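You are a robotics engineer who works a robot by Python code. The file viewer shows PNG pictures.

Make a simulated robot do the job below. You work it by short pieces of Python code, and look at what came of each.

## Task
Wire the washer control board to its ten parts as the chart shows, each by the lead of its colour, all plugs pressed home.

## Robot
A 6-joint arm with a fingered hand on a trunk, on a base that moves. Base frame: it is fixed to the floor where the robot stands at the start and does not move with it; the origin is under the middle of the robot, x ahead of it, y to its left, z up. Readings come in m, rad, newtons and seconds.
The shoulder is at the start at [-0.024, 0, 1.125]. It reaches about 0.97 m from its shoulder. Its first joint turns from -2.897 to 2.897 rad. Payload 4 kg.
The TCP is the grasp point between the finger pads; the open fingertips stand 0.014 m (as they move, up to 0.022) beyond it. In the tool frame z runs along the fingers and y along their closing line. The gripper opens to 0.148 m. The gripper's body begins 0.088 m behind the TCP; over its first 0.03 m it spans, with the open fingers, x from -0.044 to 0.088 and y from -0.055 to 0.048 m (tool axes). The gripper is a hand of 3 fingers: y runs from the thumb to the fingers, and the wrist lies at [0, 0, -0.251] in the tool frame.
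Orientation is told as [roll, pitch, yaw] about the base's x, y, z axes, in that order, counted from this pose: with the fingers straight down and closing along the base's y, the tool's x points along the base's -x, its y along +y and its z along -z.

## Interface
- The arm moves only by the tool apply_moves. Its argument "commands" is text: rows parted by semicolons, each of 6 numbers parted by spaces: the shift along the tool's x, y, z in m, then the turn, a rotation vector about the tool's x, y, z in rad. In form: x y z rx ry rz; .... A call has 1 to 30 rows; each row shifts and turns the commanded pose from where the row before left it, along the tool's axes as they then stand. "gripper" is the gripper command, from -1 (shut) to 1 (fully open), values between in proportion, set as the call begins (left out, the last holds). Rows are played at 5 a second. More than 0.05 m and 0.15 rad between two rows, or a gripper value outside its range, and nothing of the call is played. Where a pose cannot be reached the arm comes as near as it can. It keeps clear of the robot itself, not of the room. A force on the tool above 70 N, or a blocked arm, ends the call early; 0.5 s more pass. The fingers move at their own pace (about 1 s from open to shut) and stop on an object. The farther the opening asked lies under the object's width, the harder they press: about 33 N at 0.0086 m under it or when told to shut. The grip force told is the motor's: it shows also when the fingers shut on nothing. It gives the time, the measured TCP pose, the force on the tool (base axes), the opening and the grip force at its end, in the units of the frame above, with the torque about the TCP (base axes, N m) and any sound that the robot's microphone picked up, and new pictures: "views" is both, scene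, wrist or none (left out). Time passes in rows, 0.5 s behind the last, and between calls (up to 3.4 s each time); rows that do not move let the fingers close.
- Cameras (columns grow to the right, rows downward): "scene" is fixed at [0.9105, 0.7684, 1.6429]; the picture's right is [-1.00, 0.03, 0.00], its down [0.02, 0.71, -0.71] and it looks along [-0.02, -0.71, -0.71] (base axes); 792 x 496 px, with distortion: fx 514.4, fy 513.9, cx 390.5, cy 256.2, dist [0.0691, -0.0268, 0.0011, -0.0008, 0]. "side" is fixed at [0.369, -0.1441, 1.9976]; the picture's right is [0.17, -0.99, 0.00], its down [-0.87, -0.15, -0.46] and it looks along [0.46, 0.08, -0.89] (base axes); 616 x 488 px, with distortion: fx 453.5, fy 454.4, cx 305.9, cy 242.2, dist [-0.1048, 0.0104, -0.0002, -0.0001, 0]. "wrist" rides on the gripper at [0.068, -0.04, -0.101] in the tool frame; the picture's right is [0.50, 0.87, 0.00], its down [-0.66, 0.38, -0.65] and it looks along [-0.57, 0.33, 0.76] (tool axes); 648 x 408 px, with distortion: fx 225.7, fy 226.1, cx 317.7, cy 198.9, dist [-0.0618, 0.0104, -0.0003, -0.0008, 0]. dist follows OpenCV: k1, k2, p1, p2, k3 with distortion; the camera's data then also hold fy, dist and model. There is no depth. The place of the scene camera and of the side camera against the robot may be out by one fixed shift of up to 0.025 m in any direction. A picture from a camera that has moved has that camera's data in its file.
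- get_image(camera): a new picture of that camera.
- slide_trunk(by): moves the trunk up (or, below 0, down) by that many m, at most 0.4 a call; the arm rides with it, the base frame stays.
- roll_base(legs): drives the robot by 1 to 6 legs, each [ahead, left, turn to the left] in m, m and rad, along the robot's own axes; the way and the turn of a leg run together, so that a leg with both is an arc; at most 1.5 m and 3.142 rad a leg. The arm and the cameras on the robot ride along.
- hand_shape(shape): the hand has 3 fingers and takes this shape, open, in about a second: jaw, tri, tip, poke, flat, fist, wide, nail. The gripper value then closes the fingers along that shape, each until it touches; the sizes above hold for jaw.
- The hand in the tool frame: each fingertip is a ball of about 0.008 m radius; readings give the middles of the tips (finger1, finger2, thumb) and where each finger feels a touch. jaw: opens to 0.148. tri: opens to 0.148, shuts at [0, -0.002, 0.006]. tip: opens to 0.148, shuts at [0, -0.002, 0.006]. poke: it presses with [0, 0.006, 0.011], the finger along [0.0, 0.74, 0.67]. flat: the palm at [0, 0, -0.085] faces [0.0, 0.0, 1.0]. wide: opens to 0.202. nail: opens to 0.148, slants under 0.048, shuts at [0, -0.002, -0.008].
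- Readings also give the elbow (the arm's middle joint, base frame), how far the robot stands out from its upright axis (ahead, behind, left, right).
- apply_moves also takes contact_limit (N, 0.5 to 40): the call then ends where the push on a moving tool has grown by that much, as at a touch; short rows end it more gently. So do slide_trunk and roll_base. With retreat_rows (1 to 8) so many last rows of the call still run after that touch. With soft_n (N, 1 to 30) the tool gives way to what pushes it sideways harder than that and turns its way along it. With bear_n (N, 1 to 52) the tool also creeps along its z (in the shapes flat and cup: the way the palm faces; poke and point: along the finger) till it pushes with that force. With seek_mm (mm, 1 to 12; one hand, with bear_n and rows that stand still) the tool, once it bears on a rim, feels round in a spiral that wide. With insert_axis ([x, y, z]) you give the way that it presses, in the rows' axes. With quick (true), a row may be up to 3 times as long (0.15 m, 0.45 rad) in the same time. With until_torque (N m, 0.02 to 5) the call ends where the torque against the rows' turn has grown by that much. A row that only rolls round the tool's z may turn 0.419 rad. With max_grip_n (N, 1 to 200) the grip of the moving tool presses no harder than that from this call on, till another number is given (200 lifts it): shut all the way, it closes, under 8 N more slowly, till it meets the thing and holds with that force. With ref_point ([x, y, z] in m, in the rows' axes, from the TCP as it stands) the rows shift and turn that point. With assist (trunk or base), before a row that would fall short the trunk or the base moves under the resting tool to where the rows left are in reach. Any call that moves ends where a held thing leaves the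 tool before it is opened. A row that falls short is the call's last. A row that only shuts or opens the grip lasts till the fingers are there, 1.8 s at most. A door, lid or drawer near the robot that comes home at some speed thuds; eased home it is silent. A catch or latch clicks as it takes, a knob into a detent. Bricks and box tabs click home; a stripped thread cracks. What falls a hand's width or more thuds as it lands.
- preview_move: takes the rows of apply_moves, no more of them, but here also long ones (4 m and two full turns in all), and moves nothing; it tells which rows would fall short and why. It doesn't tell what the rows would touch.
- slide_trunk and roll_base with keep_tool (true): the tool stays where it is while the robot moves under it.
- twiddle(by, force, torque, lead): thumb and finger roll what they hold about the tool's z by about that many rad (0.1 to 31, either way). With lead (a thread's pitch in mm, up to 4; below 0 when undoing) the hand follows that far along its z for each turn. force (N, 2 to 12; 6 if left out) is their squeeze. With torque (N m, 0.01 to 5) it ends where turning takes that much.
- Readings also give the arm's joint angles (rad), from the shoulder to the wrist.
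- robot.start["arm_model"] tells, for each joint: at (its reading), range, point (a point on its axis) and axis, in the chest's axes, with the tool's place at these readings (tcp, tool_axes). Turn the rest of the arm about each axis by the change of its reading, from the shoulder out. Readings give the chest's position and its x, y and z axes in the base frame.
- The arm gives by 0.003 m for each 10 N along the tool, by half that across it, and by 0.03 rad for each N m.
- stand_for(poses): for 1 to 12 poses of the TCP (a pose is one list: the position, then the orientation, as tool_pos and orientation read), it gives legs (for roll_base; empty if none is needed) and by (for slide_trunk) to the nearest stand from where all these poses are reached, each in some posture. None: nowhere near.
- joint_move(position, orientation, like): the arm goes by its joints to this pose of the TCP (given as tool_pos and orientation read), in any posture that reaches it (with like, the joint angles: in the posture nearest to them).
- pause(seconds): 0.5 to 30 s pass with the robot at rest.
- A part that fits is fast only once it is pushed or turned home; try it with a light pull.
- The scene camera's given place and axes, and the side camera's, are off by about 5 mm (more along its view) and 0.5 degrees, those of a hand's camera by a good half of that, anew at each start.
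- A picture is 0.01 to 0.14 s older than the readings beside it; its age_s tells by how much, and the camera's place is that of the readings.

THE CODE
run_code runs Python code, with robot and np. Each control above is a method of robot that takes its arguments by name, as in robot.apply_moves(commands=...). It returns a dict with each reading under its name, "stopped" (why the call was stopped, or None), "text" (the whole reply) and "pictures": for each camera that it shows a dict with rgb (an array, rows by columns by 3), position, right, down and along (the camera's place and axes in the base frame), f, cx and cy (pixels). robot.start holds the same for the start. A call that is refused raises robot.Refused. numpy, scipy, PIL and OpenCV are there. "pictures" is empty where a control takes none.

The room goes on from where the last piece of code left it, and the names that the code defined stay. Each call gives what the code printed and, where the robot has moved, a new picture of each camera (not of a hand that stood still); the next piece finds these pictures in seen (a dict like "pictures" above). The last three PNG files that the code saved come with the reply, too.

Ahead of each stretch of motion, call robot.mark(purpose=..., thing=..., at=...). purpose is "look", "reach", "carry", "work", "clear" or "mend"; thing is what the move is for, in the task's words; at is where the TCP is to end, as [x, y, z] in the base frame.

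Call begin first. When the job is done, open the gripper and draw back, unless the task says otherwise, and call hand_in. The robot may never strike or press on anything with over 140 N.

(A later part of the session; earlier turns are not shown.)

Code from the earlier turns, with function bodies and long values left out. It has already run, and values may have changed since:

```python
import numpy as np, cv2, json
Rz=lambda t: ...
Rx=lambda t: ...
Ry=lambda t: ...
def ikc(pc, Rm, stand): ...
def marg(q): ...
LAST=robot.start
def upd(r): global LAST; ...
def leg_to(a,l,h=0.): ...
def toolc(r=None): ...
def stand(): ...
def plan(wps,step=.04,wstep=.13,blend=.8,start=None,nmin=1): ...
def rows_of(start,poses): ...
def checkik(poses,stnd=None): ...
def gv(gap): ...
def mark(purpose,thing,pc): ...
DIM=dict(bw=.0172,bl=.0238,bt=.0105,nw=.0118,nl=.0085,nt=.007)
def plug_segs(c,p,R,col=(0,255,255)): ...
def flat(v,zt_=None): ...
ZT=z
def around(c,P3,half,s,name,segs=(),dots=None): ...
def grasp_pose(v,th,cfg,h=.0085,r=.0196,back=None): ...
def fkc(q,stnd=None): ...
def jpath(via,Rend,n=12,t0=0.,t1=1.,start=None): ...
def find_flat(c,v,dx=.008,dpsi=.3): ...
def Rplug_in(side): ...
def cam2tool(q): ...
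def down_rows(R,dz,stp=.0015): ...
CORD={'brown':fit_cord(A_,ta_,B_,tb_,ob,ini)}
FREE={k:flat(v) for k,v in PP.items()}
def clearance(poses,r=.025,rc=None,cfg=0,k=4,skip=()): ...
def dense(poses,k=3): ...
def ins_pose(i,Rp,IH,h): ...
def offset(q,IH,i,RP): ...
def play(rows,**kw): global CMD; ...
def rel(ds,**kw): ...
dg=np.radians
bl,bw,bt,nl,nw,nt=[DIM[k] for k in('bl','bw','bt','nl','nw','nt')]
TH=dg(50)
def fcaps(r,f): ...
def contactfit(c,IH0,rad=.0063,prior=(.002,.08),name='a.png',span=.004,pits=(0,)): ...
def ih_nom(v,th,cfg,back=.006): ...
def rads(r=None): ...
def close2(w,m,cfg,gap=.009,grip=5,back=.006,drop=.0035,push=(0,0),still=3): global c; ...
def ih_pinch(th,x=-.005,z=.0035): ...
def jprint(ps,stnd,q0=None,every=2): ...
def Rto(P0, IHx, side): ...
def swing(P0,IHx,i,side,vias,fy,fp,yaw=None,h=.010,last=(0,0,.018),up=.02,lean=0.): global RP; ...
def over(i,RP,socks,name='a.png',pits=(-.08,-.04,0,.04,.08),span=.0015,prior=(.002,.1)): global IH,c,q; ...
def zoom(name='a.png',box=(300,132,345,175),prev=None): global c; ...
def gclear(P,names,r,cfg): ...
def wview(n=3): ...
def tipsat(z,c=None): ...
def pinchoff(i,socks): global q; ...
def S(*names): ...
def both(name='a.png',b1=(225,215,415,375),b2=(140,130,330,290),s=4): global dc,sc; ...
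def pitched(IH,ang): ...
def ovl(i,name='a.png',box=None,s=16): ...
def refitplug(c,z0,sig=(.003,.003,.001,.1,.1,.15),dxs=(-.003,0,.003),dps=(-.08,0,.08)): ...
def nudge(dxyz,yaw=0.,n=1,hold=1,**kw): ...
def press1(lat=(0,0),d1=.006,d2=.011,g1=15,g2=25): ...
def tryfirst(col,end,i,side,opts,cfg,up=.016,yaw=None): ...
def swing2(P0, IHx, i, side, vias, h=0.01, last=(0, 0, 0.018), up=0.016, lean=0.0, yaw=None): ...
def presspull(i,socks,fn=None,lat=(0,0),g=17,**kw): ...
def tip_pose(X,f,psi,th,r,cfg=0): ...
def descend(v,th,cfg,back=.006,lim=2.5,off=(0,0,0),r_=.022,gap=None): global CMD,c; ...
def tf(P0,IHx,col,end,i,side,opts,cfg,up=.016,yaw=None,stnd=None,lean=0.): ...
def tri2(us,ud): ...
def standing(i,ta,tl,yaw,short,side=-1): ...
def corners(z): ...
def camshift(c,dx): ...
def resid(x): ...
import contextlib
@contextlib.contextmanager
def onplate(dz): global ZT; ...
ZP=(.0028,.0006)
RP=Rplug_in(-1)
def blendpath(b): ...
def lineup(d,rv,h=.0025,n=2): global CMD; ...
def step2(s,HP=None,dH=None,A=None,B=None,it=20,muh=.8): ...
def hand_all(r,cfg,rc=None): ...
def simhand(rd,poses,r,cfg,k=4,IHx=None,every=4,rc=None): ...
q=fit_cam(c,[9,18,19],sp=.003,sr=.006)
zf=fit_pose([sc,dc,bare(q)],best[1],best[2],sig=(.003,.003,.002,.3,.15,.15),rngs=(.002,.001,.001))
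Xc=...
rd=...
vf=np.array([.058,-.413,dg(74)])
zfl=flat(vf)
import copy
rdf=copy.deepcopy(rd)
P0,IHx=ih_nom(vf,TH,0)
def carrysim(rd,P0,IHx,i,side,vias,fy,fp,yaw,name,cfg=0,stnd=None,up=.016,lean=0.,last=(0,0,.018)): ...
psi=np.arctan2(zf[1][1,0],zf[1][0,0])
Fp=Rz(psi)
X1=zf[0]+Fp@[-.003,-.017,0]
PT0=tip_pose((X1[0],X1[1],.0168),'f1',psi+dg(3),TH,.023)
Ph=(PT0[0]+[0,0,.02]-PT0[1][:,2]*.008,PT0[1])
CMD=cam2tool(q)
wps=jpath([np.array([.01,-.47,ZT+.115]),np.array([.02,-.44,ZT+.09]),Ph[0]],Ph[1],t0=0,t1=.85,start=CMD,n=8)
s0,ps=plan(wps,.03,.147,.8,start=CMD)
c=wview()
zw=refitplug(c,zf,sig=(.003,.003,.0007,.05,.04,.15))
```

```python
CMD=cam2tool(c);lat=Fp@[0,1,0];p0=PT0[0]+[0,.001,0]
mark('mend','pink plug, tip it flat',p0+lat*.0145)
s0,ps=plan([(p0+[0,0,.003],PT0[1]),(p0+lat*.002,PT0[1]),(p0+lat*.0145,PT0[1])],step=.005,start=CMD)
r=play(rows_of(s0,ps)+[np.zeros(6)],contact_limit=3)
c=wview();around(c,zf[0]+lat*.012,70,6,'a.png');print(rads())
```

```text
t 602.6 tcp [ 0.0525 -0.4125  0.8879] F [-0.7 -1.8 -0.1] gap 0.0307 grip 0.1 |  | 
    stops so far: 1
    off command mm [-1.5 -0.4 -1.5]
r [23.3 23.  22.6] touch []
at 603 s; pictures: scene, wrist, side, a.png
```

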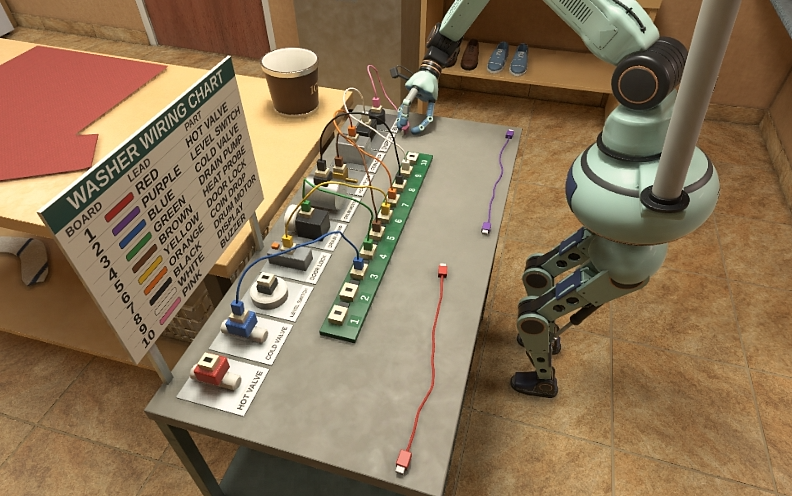

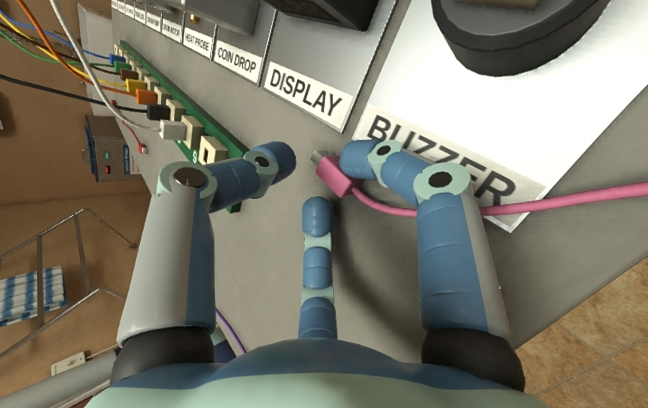

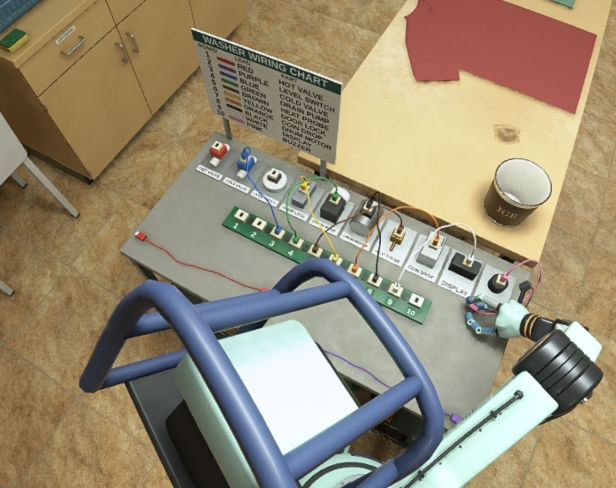

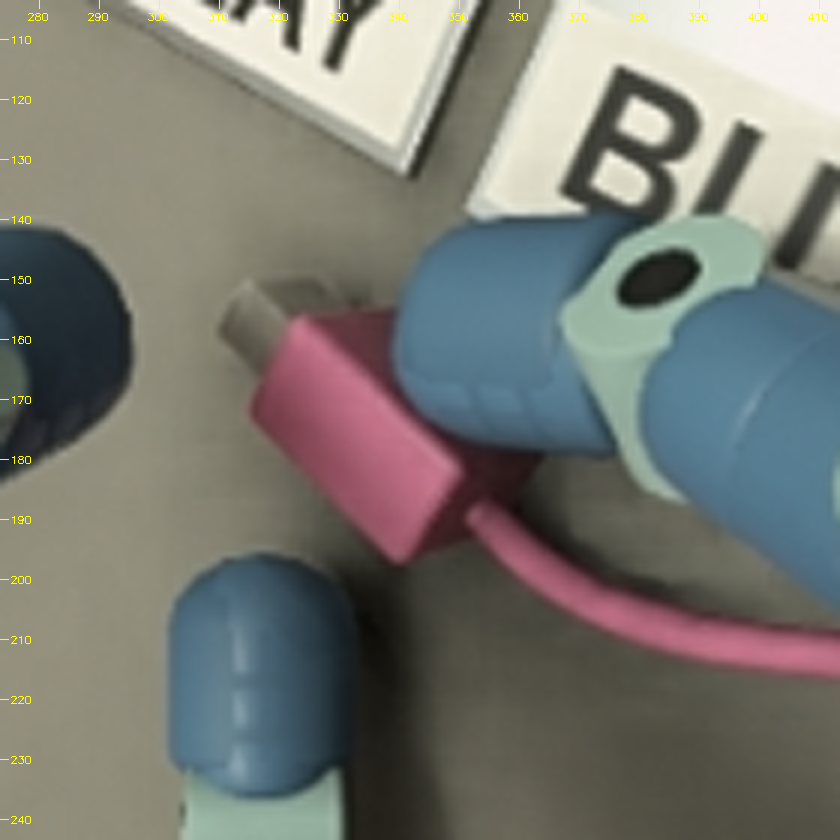

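```python
S('plug_pts','plug_boxes','plug_samples','hand_samples','plug_segs','nose','offset','heldq','tipsat','gv','fit_flat','coarse_flat')
def Rfront(): return Rz(np.pi/2)@Rplug_in(1)
print(Rfront())
for th in (50,54):
  P0,IHx=ih_nom(np.array([.06,-.414,dg(76)]),dg(th),0)
  for st in (-.354,-.25,-.2,-.15,-.1,-.05):
    stn=np.array([-.476,st,0]);s,dd=ikc(*ins_pose(9,Rfront(),IHx,0),stn);print(th,st,round(dd,3),[(np.round(x,2).tolist(),round(marg(x),2)) for x in s][:1])
print(clearance([ins_pose(9,Rfront(),IHx,-nl)],r=.014,rc=.011,cfg=0,k=6,skip=('pinkR','cord pink')))
```

```text
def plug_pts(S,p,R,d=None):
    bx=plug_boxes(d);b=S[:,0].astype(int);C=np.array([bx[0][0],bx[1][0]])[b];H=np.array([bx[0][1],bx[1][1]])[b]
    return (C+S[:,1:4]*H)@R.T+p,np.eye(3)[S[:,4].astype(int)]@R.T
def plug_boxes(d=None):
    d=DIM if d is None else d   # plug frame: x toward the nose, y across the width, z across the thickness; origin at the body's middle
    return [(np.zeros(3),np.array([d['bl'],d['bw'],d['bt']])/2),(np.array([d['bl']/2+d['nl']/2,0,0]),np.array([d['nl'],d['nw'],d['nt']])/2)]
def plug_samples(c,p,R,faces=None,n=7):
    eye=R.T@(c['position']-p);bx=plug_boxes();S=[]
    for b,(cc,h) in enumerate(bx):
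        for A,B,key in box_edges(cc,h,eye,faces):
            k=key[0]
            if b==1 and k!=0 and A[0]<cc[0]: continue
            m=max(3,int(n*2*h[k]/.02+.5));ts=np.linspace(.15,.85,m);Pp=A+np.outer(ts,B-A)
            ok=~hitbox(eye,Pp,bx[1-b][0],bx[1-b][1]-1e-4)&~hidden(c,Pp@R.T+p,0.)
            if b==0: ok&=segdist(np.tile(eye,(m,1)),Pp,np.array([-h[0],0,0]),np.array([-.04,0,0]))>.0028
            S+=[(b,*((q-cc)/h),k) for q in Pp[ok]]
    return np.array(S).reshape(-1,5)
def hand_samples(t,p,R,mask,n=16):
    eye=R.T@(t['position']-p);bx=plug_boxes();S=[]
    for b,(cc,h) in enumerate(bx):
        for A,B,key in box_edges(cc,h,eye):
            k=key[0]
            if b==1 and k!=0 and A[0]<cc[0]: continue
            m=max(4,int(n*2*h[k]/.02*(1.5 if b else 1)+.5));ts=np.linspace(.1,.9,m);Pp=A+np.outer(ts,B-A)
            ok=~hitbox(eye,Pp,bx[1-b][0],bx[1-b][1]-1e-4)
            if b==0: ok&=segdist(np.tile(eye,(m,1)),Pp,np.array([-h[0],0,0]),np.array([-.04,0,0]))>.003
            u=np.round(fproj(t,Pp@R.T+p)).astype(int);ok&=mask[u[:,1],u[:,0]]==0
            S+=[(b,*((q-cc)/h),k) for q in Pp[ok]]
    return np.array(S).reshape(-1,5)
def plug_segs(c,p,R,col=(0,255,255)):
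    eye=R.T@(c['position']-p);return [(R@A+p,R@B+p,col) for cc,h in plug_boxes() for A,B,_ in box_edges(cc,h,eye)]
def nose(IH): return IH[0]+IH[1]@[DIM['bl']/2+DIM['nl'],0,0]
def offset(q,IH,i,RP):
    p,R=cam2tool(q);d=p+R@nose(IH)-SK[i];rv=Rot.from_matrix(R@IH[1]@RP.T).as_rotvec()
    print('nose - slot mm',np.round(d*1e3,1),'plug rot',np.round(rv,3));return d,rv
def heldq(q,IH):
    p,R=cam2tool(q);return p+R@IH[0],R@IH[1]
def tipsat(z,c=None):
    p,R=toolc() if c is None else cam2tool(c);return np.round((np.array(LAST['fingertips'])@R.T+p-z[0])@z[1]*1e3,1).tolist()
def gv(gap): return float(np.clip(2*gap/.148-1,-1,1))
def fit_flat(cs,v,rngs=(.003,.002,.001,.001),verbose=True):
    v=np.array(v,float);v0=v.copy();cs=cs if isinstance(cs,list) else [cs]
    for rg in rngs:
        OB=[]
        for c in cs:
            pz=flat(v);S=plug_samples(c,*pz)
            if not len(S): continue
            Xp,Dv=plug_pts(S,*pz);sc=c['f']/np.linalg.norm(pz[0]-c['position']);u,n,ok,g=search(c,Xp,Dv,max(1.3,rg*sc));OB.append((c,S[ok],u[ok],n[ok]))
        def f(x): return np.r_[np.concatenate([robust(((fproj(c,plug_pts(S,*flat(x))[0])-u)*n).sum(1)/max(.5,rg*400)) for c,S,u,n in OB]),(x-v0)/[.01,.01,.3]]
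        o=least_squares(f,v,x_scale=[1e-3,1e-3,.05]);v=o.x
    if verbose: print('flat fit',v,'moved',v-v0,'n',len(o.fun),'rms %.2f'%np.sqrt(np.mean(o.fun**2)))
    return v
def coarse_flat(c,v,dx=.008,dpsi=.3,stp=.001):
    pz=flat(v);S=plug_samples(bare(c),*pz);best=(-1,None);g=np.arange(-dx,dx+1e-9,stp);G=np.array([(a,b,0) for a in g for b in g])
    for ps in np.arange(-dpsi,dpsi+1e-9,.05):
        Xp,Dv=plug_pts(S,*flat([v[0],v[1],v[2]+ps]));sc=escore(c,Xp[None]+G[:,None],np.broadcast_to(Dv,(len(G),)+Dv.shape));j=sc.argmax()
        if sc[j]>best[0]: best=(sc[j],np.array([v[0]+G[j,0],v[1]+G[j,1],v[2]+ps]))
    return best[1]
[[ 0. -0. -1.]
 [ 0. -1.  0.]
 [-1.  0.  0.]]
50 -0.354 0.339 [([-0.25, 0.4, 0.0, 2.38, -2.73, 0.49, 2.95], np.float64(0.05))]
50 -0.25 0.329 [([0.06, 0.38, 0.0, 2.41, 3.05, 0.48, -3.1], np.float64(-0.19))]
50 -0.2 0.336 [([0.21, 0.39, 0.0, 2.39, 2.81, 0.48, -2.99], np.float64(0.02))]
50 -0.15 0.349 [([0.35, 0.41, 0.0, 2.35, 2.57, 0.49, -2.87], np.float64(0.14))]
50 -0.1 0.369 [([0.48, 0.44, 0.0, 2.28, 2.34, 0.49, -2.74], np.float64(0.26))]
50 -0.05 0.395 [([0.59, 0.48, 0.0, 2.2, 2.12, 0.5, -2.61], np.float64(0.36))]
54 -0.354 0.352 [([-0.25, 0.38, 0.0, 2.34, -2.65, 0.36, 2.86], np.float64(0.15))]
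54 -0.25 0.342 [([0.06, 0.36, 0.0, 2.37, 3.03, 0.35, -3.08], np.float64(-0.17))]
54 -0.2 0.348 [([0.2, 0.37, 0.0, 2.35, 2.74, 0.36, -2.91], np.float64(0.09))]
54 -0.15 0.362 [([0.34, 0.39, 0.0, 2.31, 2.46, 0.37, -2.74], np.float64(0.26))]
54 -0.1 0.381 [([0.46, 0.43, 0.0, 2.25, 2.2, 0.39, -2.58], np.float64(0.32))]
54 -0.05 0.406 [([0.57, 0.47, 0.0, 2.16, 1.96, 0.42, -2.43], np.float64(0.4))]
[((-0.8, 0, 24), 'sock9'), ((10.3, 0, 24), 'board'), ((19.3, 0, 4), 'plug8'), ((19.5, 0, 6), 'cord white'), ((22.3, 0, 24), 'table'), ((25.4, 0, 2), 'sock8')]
at 603 s; pictures: none, as the robot has not moved
```

```python
@contextlib.contextmanager
def edgewise():
    global bw,bt,ZP
    def sw():
        global bw,bt
        DIM['bw'],DIM['bt']=DIM['bt'],DIM['bw'];DIM['nw'],DIM['nt']=DIM['nt'],DIM['nw'];bw,bt=bt,bw
    z0=ZP;ZP=(.0015,.002);sw()
    try: yield
    finally: sw();ZP=z0
THE=dg(54)
with edgewise():
    w=find_flat(c,np.array([.060,-.414,dg(75)]),dx=.008,dpsi=.25);zz=flat(w);around(c,zz[0],60,7,'a.png',plug_segs(c,*zz));print(tipsat(zz,c))
    P0=grasp_pose(w,THE,0,h=.0095,r=.0195,back=.0075);print(checkik([P0]))
    for f_ in('f1','f2','th'): print(f_,[np.round(P0[0]+P0[1]@A_-[0,0,ZT],3).tolist() for A_,B_,rad in fcaps(.0195,f_)])
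print(bw,bt,DIM)
```

```text
flat [ 0.0577 -0.4109  1.4074] moved [-0.0023  0.0031  0.0984]
[[-6.1, -15.9, 6.6], [-2.5, 24.7, 6.1], [17.0, 2.3, 32.2]]
margin 0.73 reach 0.590 jump 0.14
f1 [[0.074, -0.421, 0.009], [0.085, -0.44, 0.011], [0.092, -0.471, 0.025]]
f2 [[0.039, -0.416, 0.009], [0.023, -0.429, 0.011], [0.006, -0.457, 0.025]]
th [[0.059, -0.401, 0.034], [0.059, -0.403, 0.055], [0.056, -0.421, 0.085]]
0.01727831717334566 0.011922179068912986 {'bw': np.float64(0.01727831717334566), 'bl': np.float64(0.023187575554289252), 'bt': np.float64(0.011922179068912986), 'nw': np.float64(0.011867297469109025), 'nl': np.float64(0.009364247126753432), 'nt': np.float64(0.006477754556230931)}
at 603 s; pictures: a.png
```

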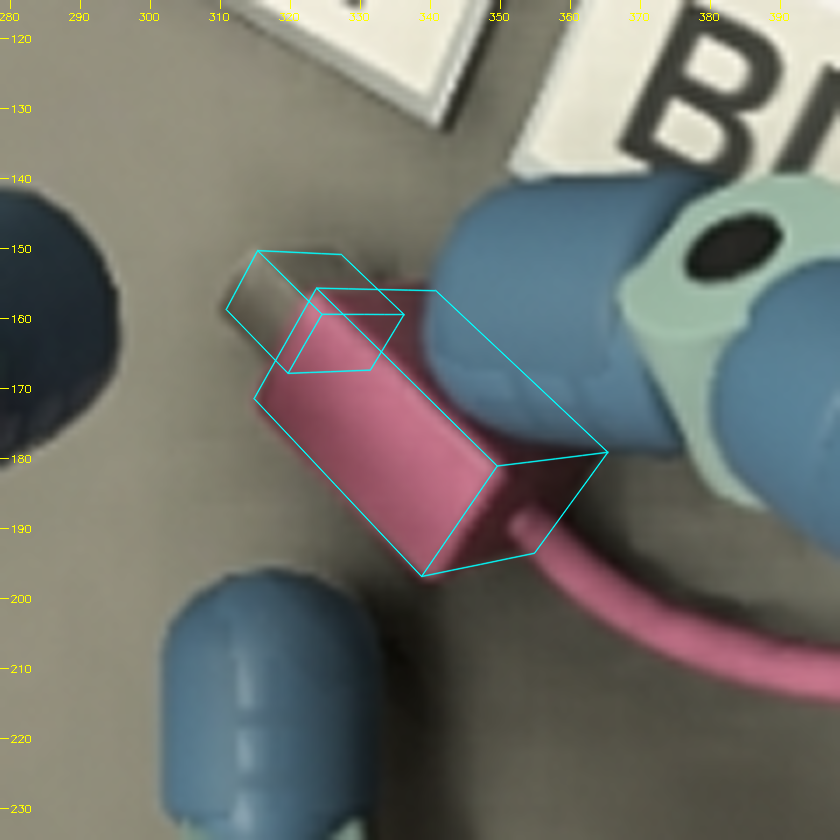

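```python
with edgewise():
    CMD=cam2tool(c);pg,Rg=grasp_pose(w,THE,0,h=.0095,r=.0195,back=.008)
    s0,a=plan([(pg+[0,0,.006],Rg)],step=.006,start=CMD);mark('mend','pink lead, pinch its loose plug',pg)
    r=play(rows_of(s0,a)+down_rows(Rg,.009,.0022),contact_limit=2.2,gripper=gv(.023))
    c=wview();w=find_flat(c,w,dx=.003,dpsi=.1);m=np.array(tipsat(flat(w),c))[[0,1]]*1e-3;print(np.round(m*1e3,1),rads())
    if abs(m[:,1].mean())<.003 and abs(m[0,0]-m[1,0])<.005 and m[:,2].max()<.004:
        close2(w,m,0,gap=.003,back=.0065,drop=.004)
        IH=ih_pinch(THE,x=-.0065,z=.0015);c=wview(4);IH=contactfit(c,IH,pits=(-.08,-.04,0,.04,.08),span=.003)
    else: around(c,flat(w)[0],60,7,'a.png',plug_segs(c,*flat(w)))
```

```text
t 604.8 tcp [ 0.056  -0.4171  0.8813] F [-0.2  0.2 -1. ] gap 0.0219 grip 0.1 | stopped in row 7: the force on the tool changed by as much as was aske | 
    stops so far: 1
    off command mm [0. 0. 0.]
flat [ 0.0583 -0.4086  1.3873] moved [ 0.0006  0.0023 -0.0201]
[[-10.3 -16.6   0.5]
 [-10.7  16.5   1.1]] r [19.8 19.1 19.8] touch []
t 605.8 tcp [ 0.0563 -0.4153  0.8784] F [ 0.2 -0.5  2.3] gap 0.012 grip 4.9 |  | 
    tips [[0.0138, 0.0048, 0.0054], [-0.0124, 0.0056, 0.0059], [-0.0004, -0.012, 0.0045]] touch [[0.0065, 0.0044, 0.0062], [-0.0055, 0.006, 0.0054], [0.0005, -0.0073, 0.0081]]
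    stops so far: 1
    off command mm [0.  0.1 1.1]
r [14.6 13.6 12. ] touch [1, 1, 1]
coarse [1. 0. 0.] -0.04 in hand: theta 53.2 tips [[-7.1, -13.2, 1.0], [-7.2, 13.0, 1.0], [2.2, 0.5, 15.5]] n 85 rms 0.31 moved [-0.1 -0.2 -0.6] [-0.04  0.03 -0.  ]
at 606 s; pictures: scene, wrist, side, a.png
```

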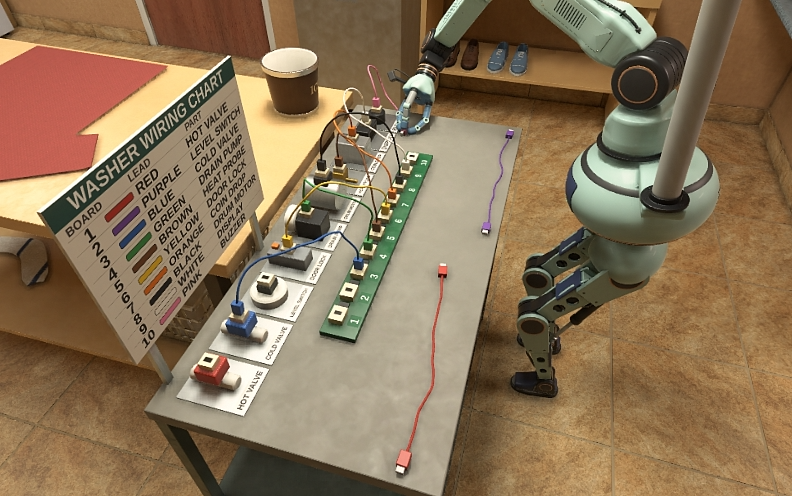

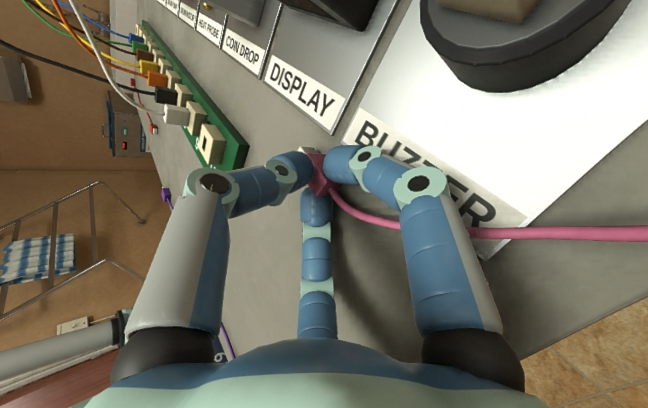

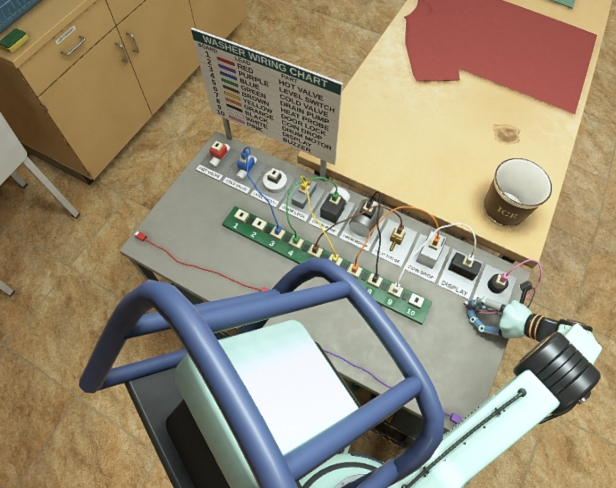

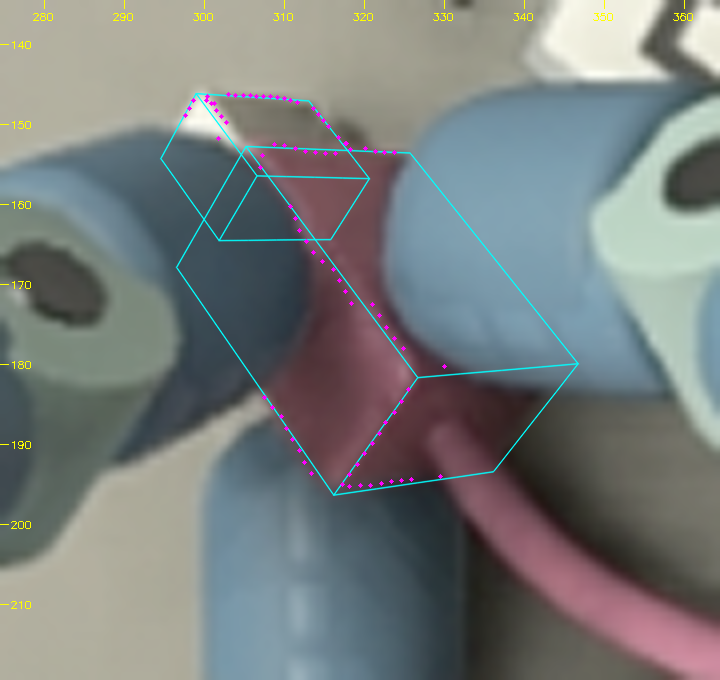

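```python
CMD=cam2tool(c);IHx=pitched(IH,dg(2));IHt=(IHx[0],IHx[1]@Rx(np.pi/2));RP=Rfront()
ztrue=(CMD[0]+CMD[1]@IH[0],CMD[1]@IH[1]@Rx(np.pi/2))
rde=copy.deepcopy(rd)
for z_ in dense([zf,ztrue],4)+[ztrue]*2: step2(rde,B=z_)
print(np.round(rde.curve()[3::4]-[0,0,ZT],3).tolist(),rde.twist())
DLs=-.15-stand()[1];DA=-.476-stand()[0];stn=np.array([-.476,-.15,0])
pe,Re=ins_pose(9,RP,IHx,.009)
qa=ikc(*CMD,stand())[0][0];psi0,pit0,E=Rto(CMD,IHx,1);print(np.degrees([psi0,pit0]))
def Rf(ps_,pt): return Rz(dg(ps_))@Ry(dg(pt))@IHx[1].T
p0=CMD[0]
wA=[(p0+[0,0,.016],CMD[1]),(np.array([.01,-.43,ZT+.06]),Rf(88,14)),(np.array([-.06,-.45,ZT+.08]),Rf(100,28))]
s0,psA=plan(wA,.035,.14,.8,start=CMD);Pm=(psA[-1][0]+[DA,DLs,0],psA[-1][1])
q1=ikc(*Pm,stn)[0][0];q2=ikc(pe+[0,0,.014],Re,stn)[0][0];print(np.round(q1,2),np.round(q2,2))
def fks(qq,stn):
    Rb=Rz(stn[2]);return fkc(qq)[1] if abs(stand()[2]-stn[2])<.01 else None
wB=[(Pm[0]+(pe+[0,0,.014]-Pm[0])*u**1.5+[0,0,.012*np.sin(np.pi*u)],fks(q1+(q2-q1)*u,stn)) for u in np.linspace(0,1,9)[1:-1]]+[(pe+[0,0,.014],Re),(pe,Re)]
s0,psB=plan(wB,.035,.145,.8,start=Pm)
sv=CORD.pop('pink');
print(len(psA),checkik(psA),clearance(psA[1:],r=.014,cfg=0,k=3,skip=('pinkR',)))
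mids=[(psA[-1][0]+np.array([DA,DLs,0])*u,Pm[1]) for u in np.linspace(0,1,7)[1:]]
print(len(psB),checkik(psB,stn),clearance(mids+psB,r=.014,cfg=0,k=4,skip=('pinkR',)));CORD['pink']=sv
_=jprint(psB,stn,q0=q1,every=4)
home=ins_pose(9,RP,IHx,-nl);r2=simhand(rde,[CMD]+psA+mids+psB+[home]*3,.0135,0,k=3,IHx=IHt,every=5)
```

```text
[[0.151, -0.461, 0.101], [0.139, -0.499, 0.126], [0.119, -0.541, 0.118], [0.093, -0.565, 0.087], [0.069, -0.558, 0.047], [0.054, -0.525, 0.018], [0.05, -0.478, 0.007], [0.055, -0.431, 0.009]] -0.6320540942275142
[80.3752  0.9527]
[0.43 0.52 0.   1.8  0.49 1.06 0.67] [ 0.32  0.32  0.    2.29  2.34  0.27 -2.57]
6 margin 0.72 reach 0.586 jump 0.12 [((29.0, 0, 0), 'table'), ((53.4, 0, 8), 'part19'), ((60.7, 0, 8), 'sock19')]
16 margin 0.23 reach 0.500 jump 0.49 [((17.3, 21, 24), 'sock9'), ((20.5, 21, 6), 'cord white'), ((30.2, 21, 24), 'board'), ((31.6, 21, 4), 'plug8')]
[-0.066 -0.246  0.081] [0.44 0.51 0.   1.83 0.53 1.04 0.57] 0.74
[-0.059 -0.249  0.088] [ 0.55  0.44  0.    2.03  0.94  0.9  -0.3 ] 0.54
[-0.044 -0.255  0.091] [ 0.57  0.37  0.    2.24  1.46  0.74 -1.24] 0.33
[-0.023 -0.264  0.084] [ 0.42  0.32  0.    2.34  2.07  0.48 -2.16] 0.23
[-0.009 -0.27   0.064] [ 0.32  0.36  0.    2.29  2.44  0.29 -2.67] 0.28
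 force [0.0, 0.0, 0.0, 0.0, 0.0, 0.0, 0.0, 0.0, 0.0, 0.0, 0.0, 0.0, 0.0, 0.0, 0.0, 0.0, 0.0, 0.0, 0.0] max 0.00 
 dist [5, 24, 23, 22, 23, 24, 25, 24, 25, 26, 24, 23, 22, 21, 20, 21, 23, 21, 20]
  p [-0.    -0.27   0.037] nose [-0.    0.01 -1.  ] face [0.01 1.   0.01] twist -5.28 [[0.149, -0.45, 0.104], [0.128, -0.445, 0.146], [0.092, -0.428, 0.171], [0.056, -0.397, 0.174], [0.03, -0.359, 0.161], [0.015, -0.321, 0.138], [0.005, -0.288, 0.104], [0.0, -0.271, 0.06]]
at 606 s; pictures: none, as the robot has not moved
```

```python
mark('mend','pink lead, plug back to board socket 10',pe)
r=play(rows_of(CMD,psA),gripper=gv(.003),max_grip_n=7);print(rads())
r=robot.roll_base(legs=[leg_to(-.476,-.15)]);upd(r);CMD=toolc();print(r['stopped'],stand(),CMD[0]-Pm[0],rads())
both('a.png',b1=(350,50,490,190),b2=(390,230,530,370),s=6)
```

```text
t 607.5 tcp [-0.0567 -0.4487  0.9412] F [0.4 0.1 0.3] gap 0.0106 grip 7.2 |  | 
    tips [[0.0118, 0.0043, 0.0054], [-0.0124, 0.0056, 0.0059], [0.0001, -0.0099, 0.0042]] touch [[0.0068, 0.0052, 0.0057], [-0.0051, 0.0061, 0.0055], [0.0008, -0.0048, 0.0068]]
    stops so far: 1
    off command mm [3.3 1.3 1.4]
r [12.6 13.6  9.9] touch [1, 1, 1]
None [-0.4765 -0.1469 -0.0017] [ 0.0028  0.0071 -0.0001] r [12.6 13.6 11.1] touch [1, 1, 1]
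at 610 s; pictures: scene, wrist, side, a.png
```

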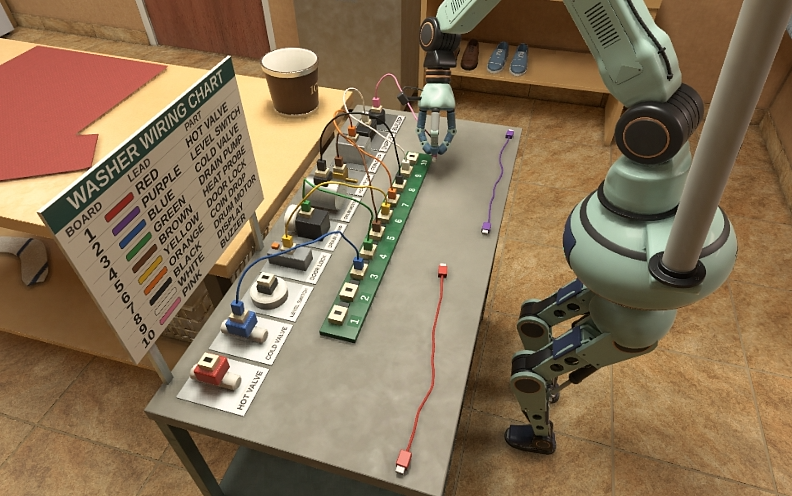

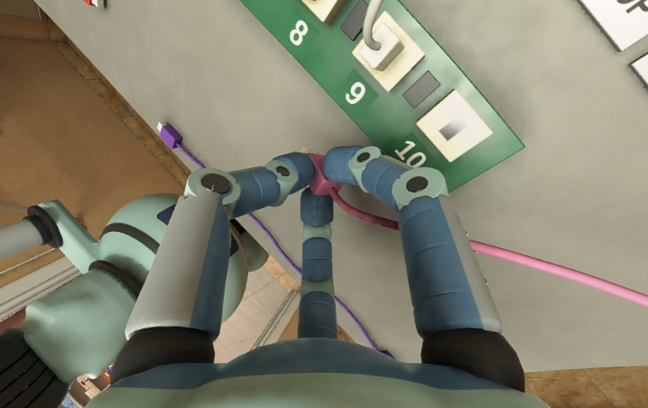

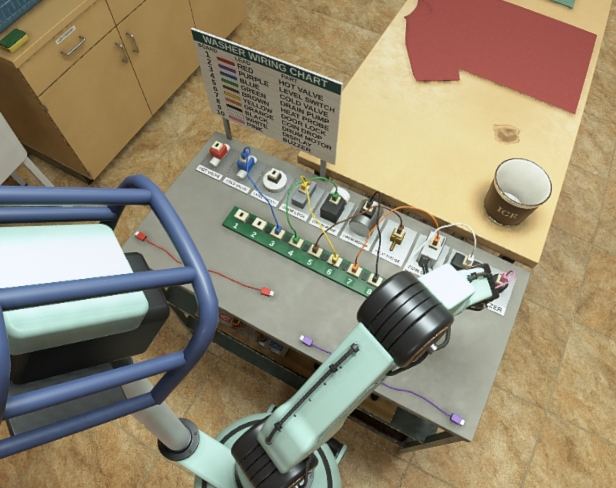

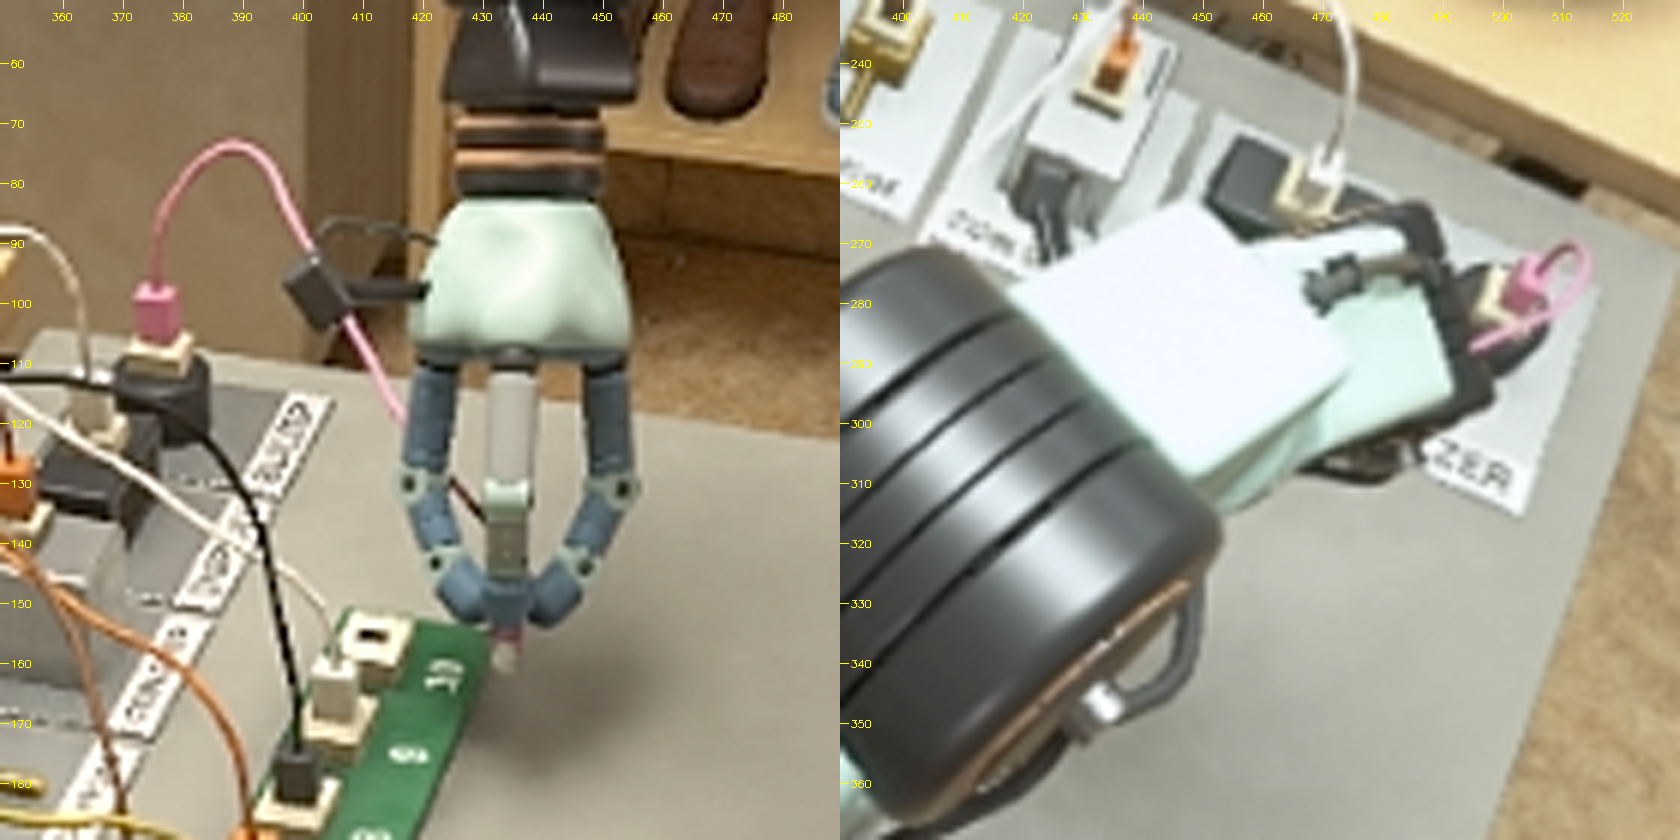

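```python
s0,psB=plan(wB,.035,.145,.8,start=CMD);sv=CORD.pop('pink');print(checkik(psB),clearance(psB,r=.014,cfg=0,k=4,skip=('pinkR',)));CORD['pink']=sv
r=play(rows_of(CMD,psB)+[np.zeros(6)]);FREE.pop('pinkR',None);IH=IHx
with edgewise(): d,rv=over(9,RP,[8,9],pits=(-.08,-.04,0,.04,.08,.12))
print(d,rv,rads())
```

```text
margin 0.24 reach 0.503 jump 0.25 [((17.3, 15, 24), 'sock9'), ((20.5, 15, 6), 'cord white'), ((30.2, 15, 24), 'board'), ((31.6, 15, 4), 'plug8')]
t 613.9 tcp [-0.0087 -0.2698  0.9248] F [ 0.2 -0.5 -0.5] gap 0.0102 grip 7.0 |  | 
    tips [[0.0118, 0.0043, 0.0054], [-0.0124, 0.0056, 0.0059], [-0.0001, -0.0111, 0.005]] touch [[0.0073, 0.0059, 0.0056], [-0.0058, 0.0056, 0.0059], [0.0, -0.0045, 0.0079]]
    stops so far: 1
    off command mm [-0.2  0.6  1.2]
coarse [0. 0. 0.] 0.12 in hand: theta 62.8 tips [[-8.0, -11.8, 1.7], [-8.0, 12.5, 1.1], [-1.2, -0.4, 16.0]] n 77 rms 0.26 moved [-0.6 -0.3  0.9] [0.   0.01 0.01]
socket fit mm [ 1.  -1.1 -0.2] n 62 rms 0.46
nose - slot mm [ 4.3 -0.5  8.4] plug rot [-0.011 -0.129 -0.002]
[ 0.0043 -0.0005  0.0084] [-0.0112 -0.1287 -0.0019] r [12.6 13.6 11.1] touch [1, 1, 1]
at 614 s; pictures: scene, wrist, side, a.png
```

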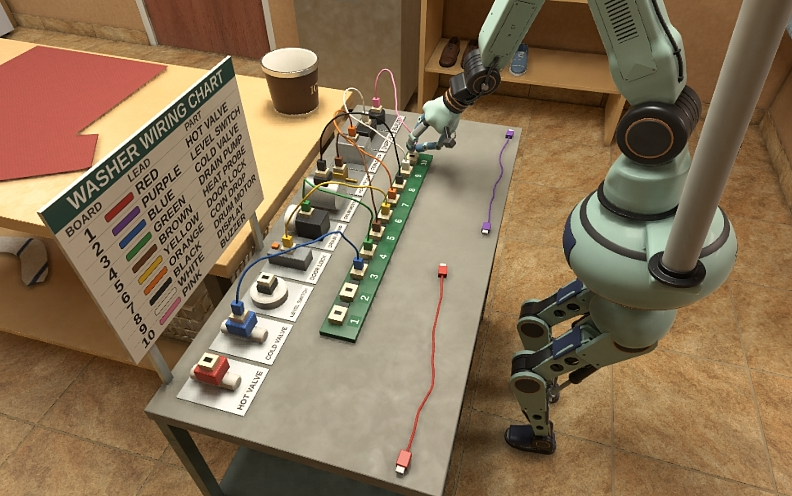

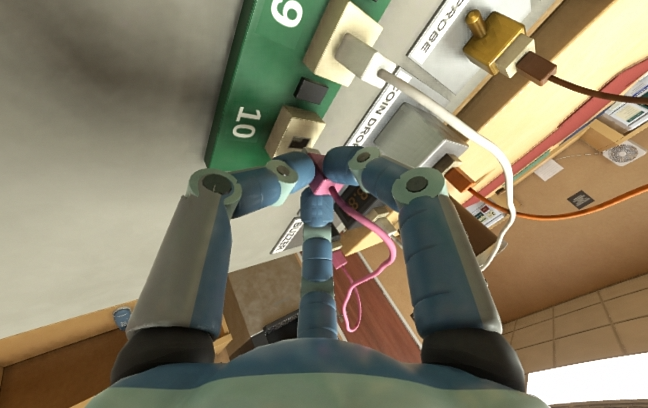

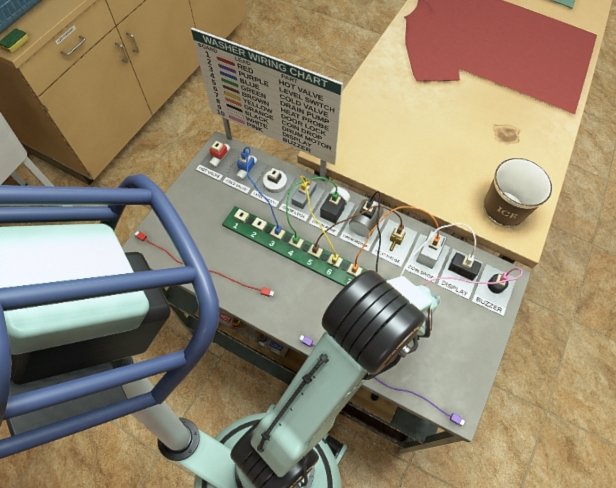

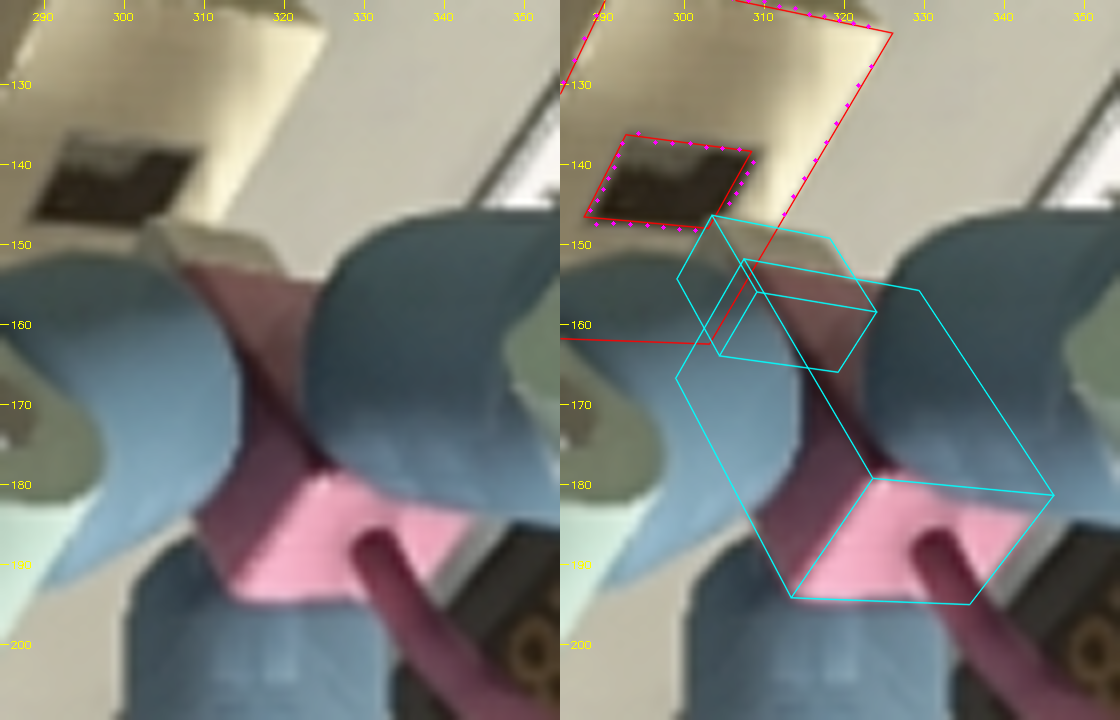

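```python
mark('work','pink plug into board socket 10',CMD[0]+[0,0,-.018])
r=lineup(d*[.85,1,1],rv*[.5,.9,.6],h=.003)
with edgewise():
    d,rv=over(9,RP,[8,9],pits=(-.03,0,.03),span=.001,prior=(.001,.05));print(rads(),np.round(LAST['joint angles'],2))
    ovl(9,'b.png',box=(285,128,330,168),s=16)
```

```text
t 614.7 tcp [-0.0064 -0.2691  0.9219] F [ 0.4 -0.6 -0.3] gap 0.0102 grip 7.2 |  | 
    tips [[0.0118, 0.0043, 0.0054], [-0.0124, 0.0056, 0.0059], [-0.0001, -0.0111, 0.005]] touch [[0.0065, 0.0048, 0.0059], [-0.006, 0.0059, 0.0061], [0.0, -0.0044, 0.0078]]
    stops so far: 1
    off command mm [1.8 0.6 2.5]
coarse [ 0.5  0.  -0.5] 0 in hand: theta 62.2 tips [[-8.3, -11.9, 1.7], [-8.3, 12.3, 1.4], [-1.4, -0.7, 16.0]] n 71 rms 0.23 moved [-0.2 -0.2 -0.3] [-0.01 -0.01 -0.  ]
socket fit mm [-0.2 -0.8 -0. ] n 53 rms 0.36
nose - slot mm [ 0.6 -0.1  4.4] plug rot [-0.003 -0.006  0.014]
r [12.6 13.6 11.1] touch [1, 1, 1] [ 0.3   0.36  0.    2.21  1.82  0.16 -2.04]
px per mm a,l,z [[1.22, 0.22], [0.67, -1.19], [0.57, 0.95]]
at 615 s; pictures: scene, wrist, side, a.png, b.png
```

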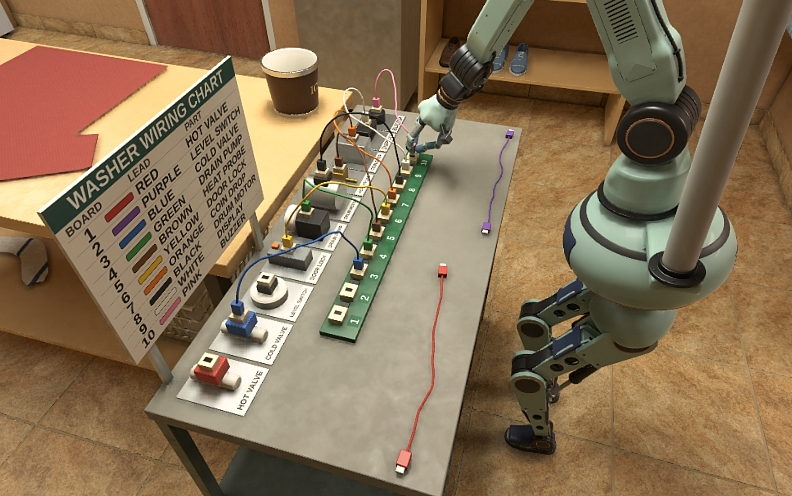

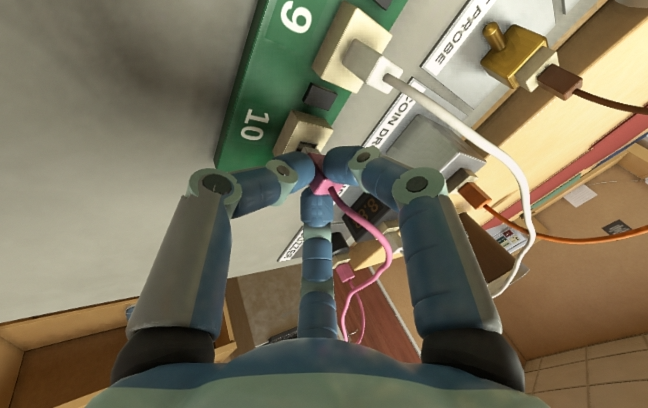

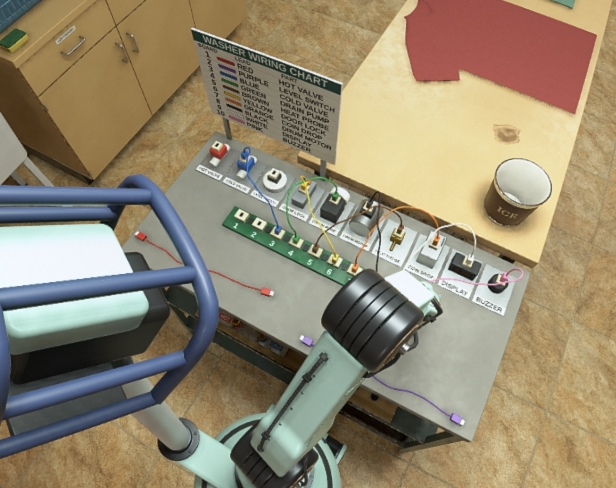

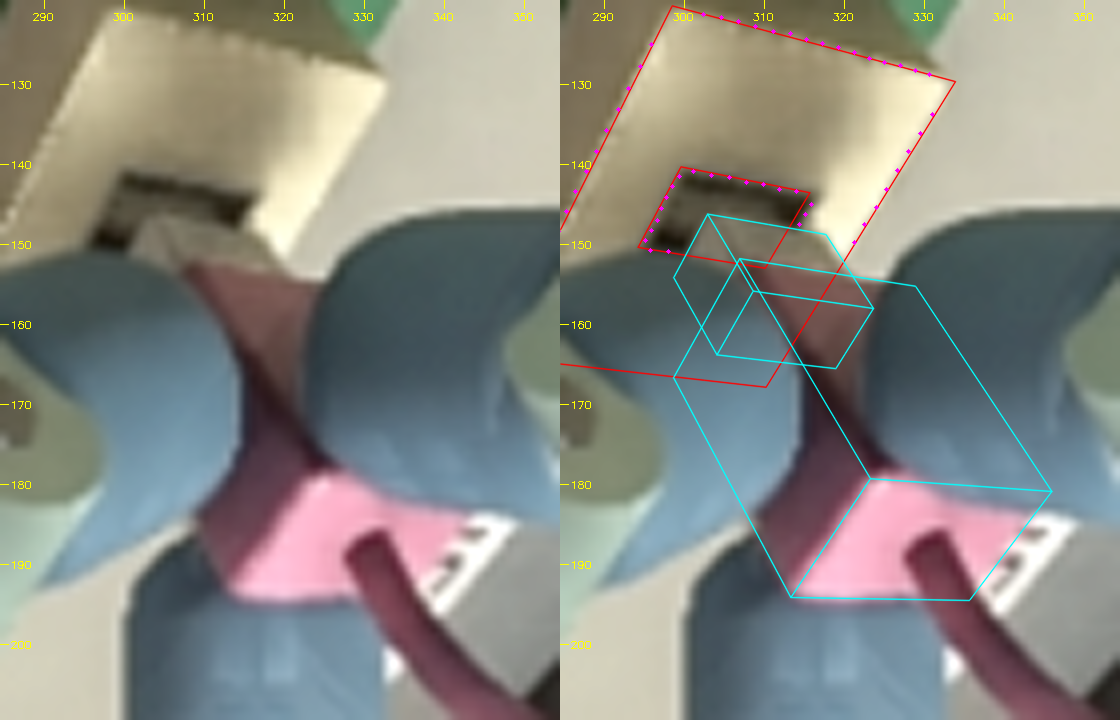

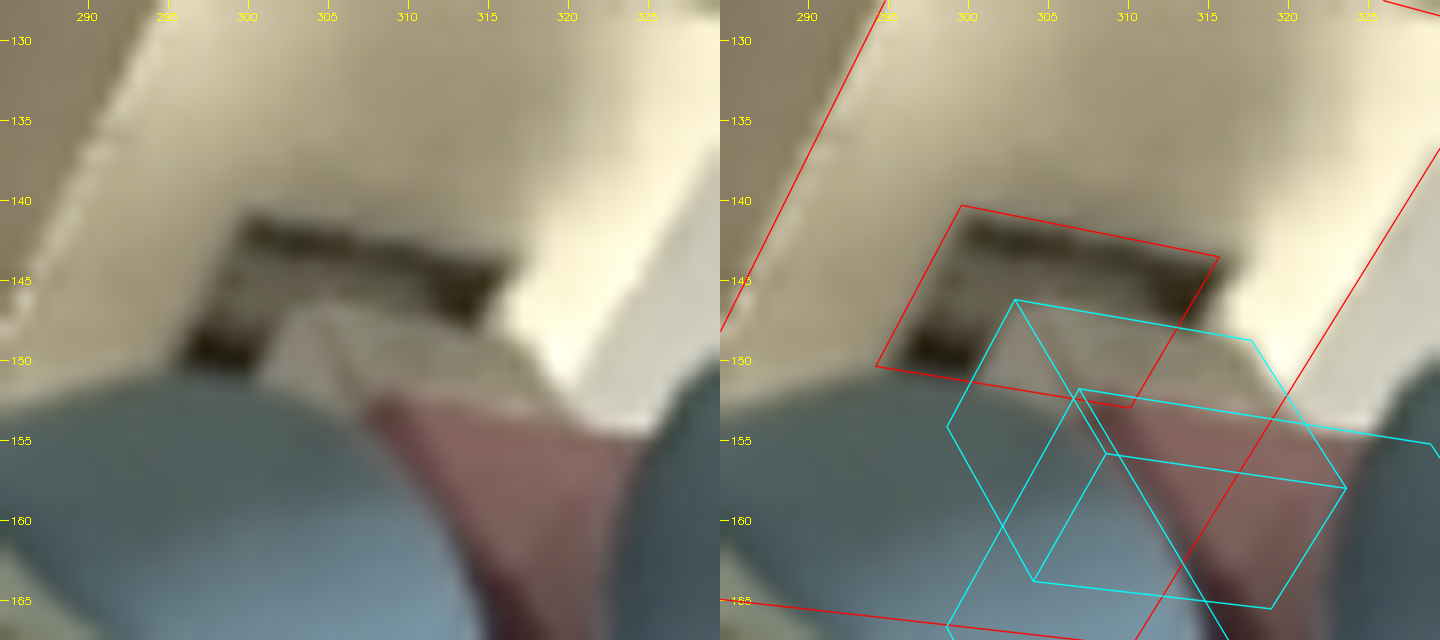

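```python
r=rel([[-.0003,0,-.0012]]+[[0,0,-.0016]]*6,contact_limit=3.5)
zoom(box=(287,130,332,173));pinchoff(9,[8,9])
with edgewise(): print(offset(q,IH,9,RP),rads())
```

```text
t 616.5 tcp [-0.0094 -0.2708  0.914 ] F [-0.1  0.8  0.2] gap 0.0118 grip 7.0 | stopped in row 6: the force on the tool changed by as much as was aske | 
    tips [[0.0115, 0.0031, 0.0054], [-0.012, 0.0047, 0.0051], [0.0, -0.0106, 0.0039]] touch [[0.0071, 0.0041, 0.0038], [-0.0061, 0.0047, 0.0051], [0.0003, -0.0044, 0.0067]]
    stops so far: 1
    off command mm [0. 0. 0.]
socket fit mm [ 0.1 -0.1  0.2] n 31 rms 0.30
pinch - slot mm [-3.8 -0.  26.6] hand tilt 28.2
nose - slot mm [-1.   0.1 -2.5] plug rot [-0.002 -0.008  0.013]
(array([-0.001 ,  0.0001, -0.0025]), array([-0.0018, -0.0075,  0.0131])) r [11.9 12.9 10.6] touch [1, 1, 1]
at 616 s; pictures: scene, wrist, side, a.png
```

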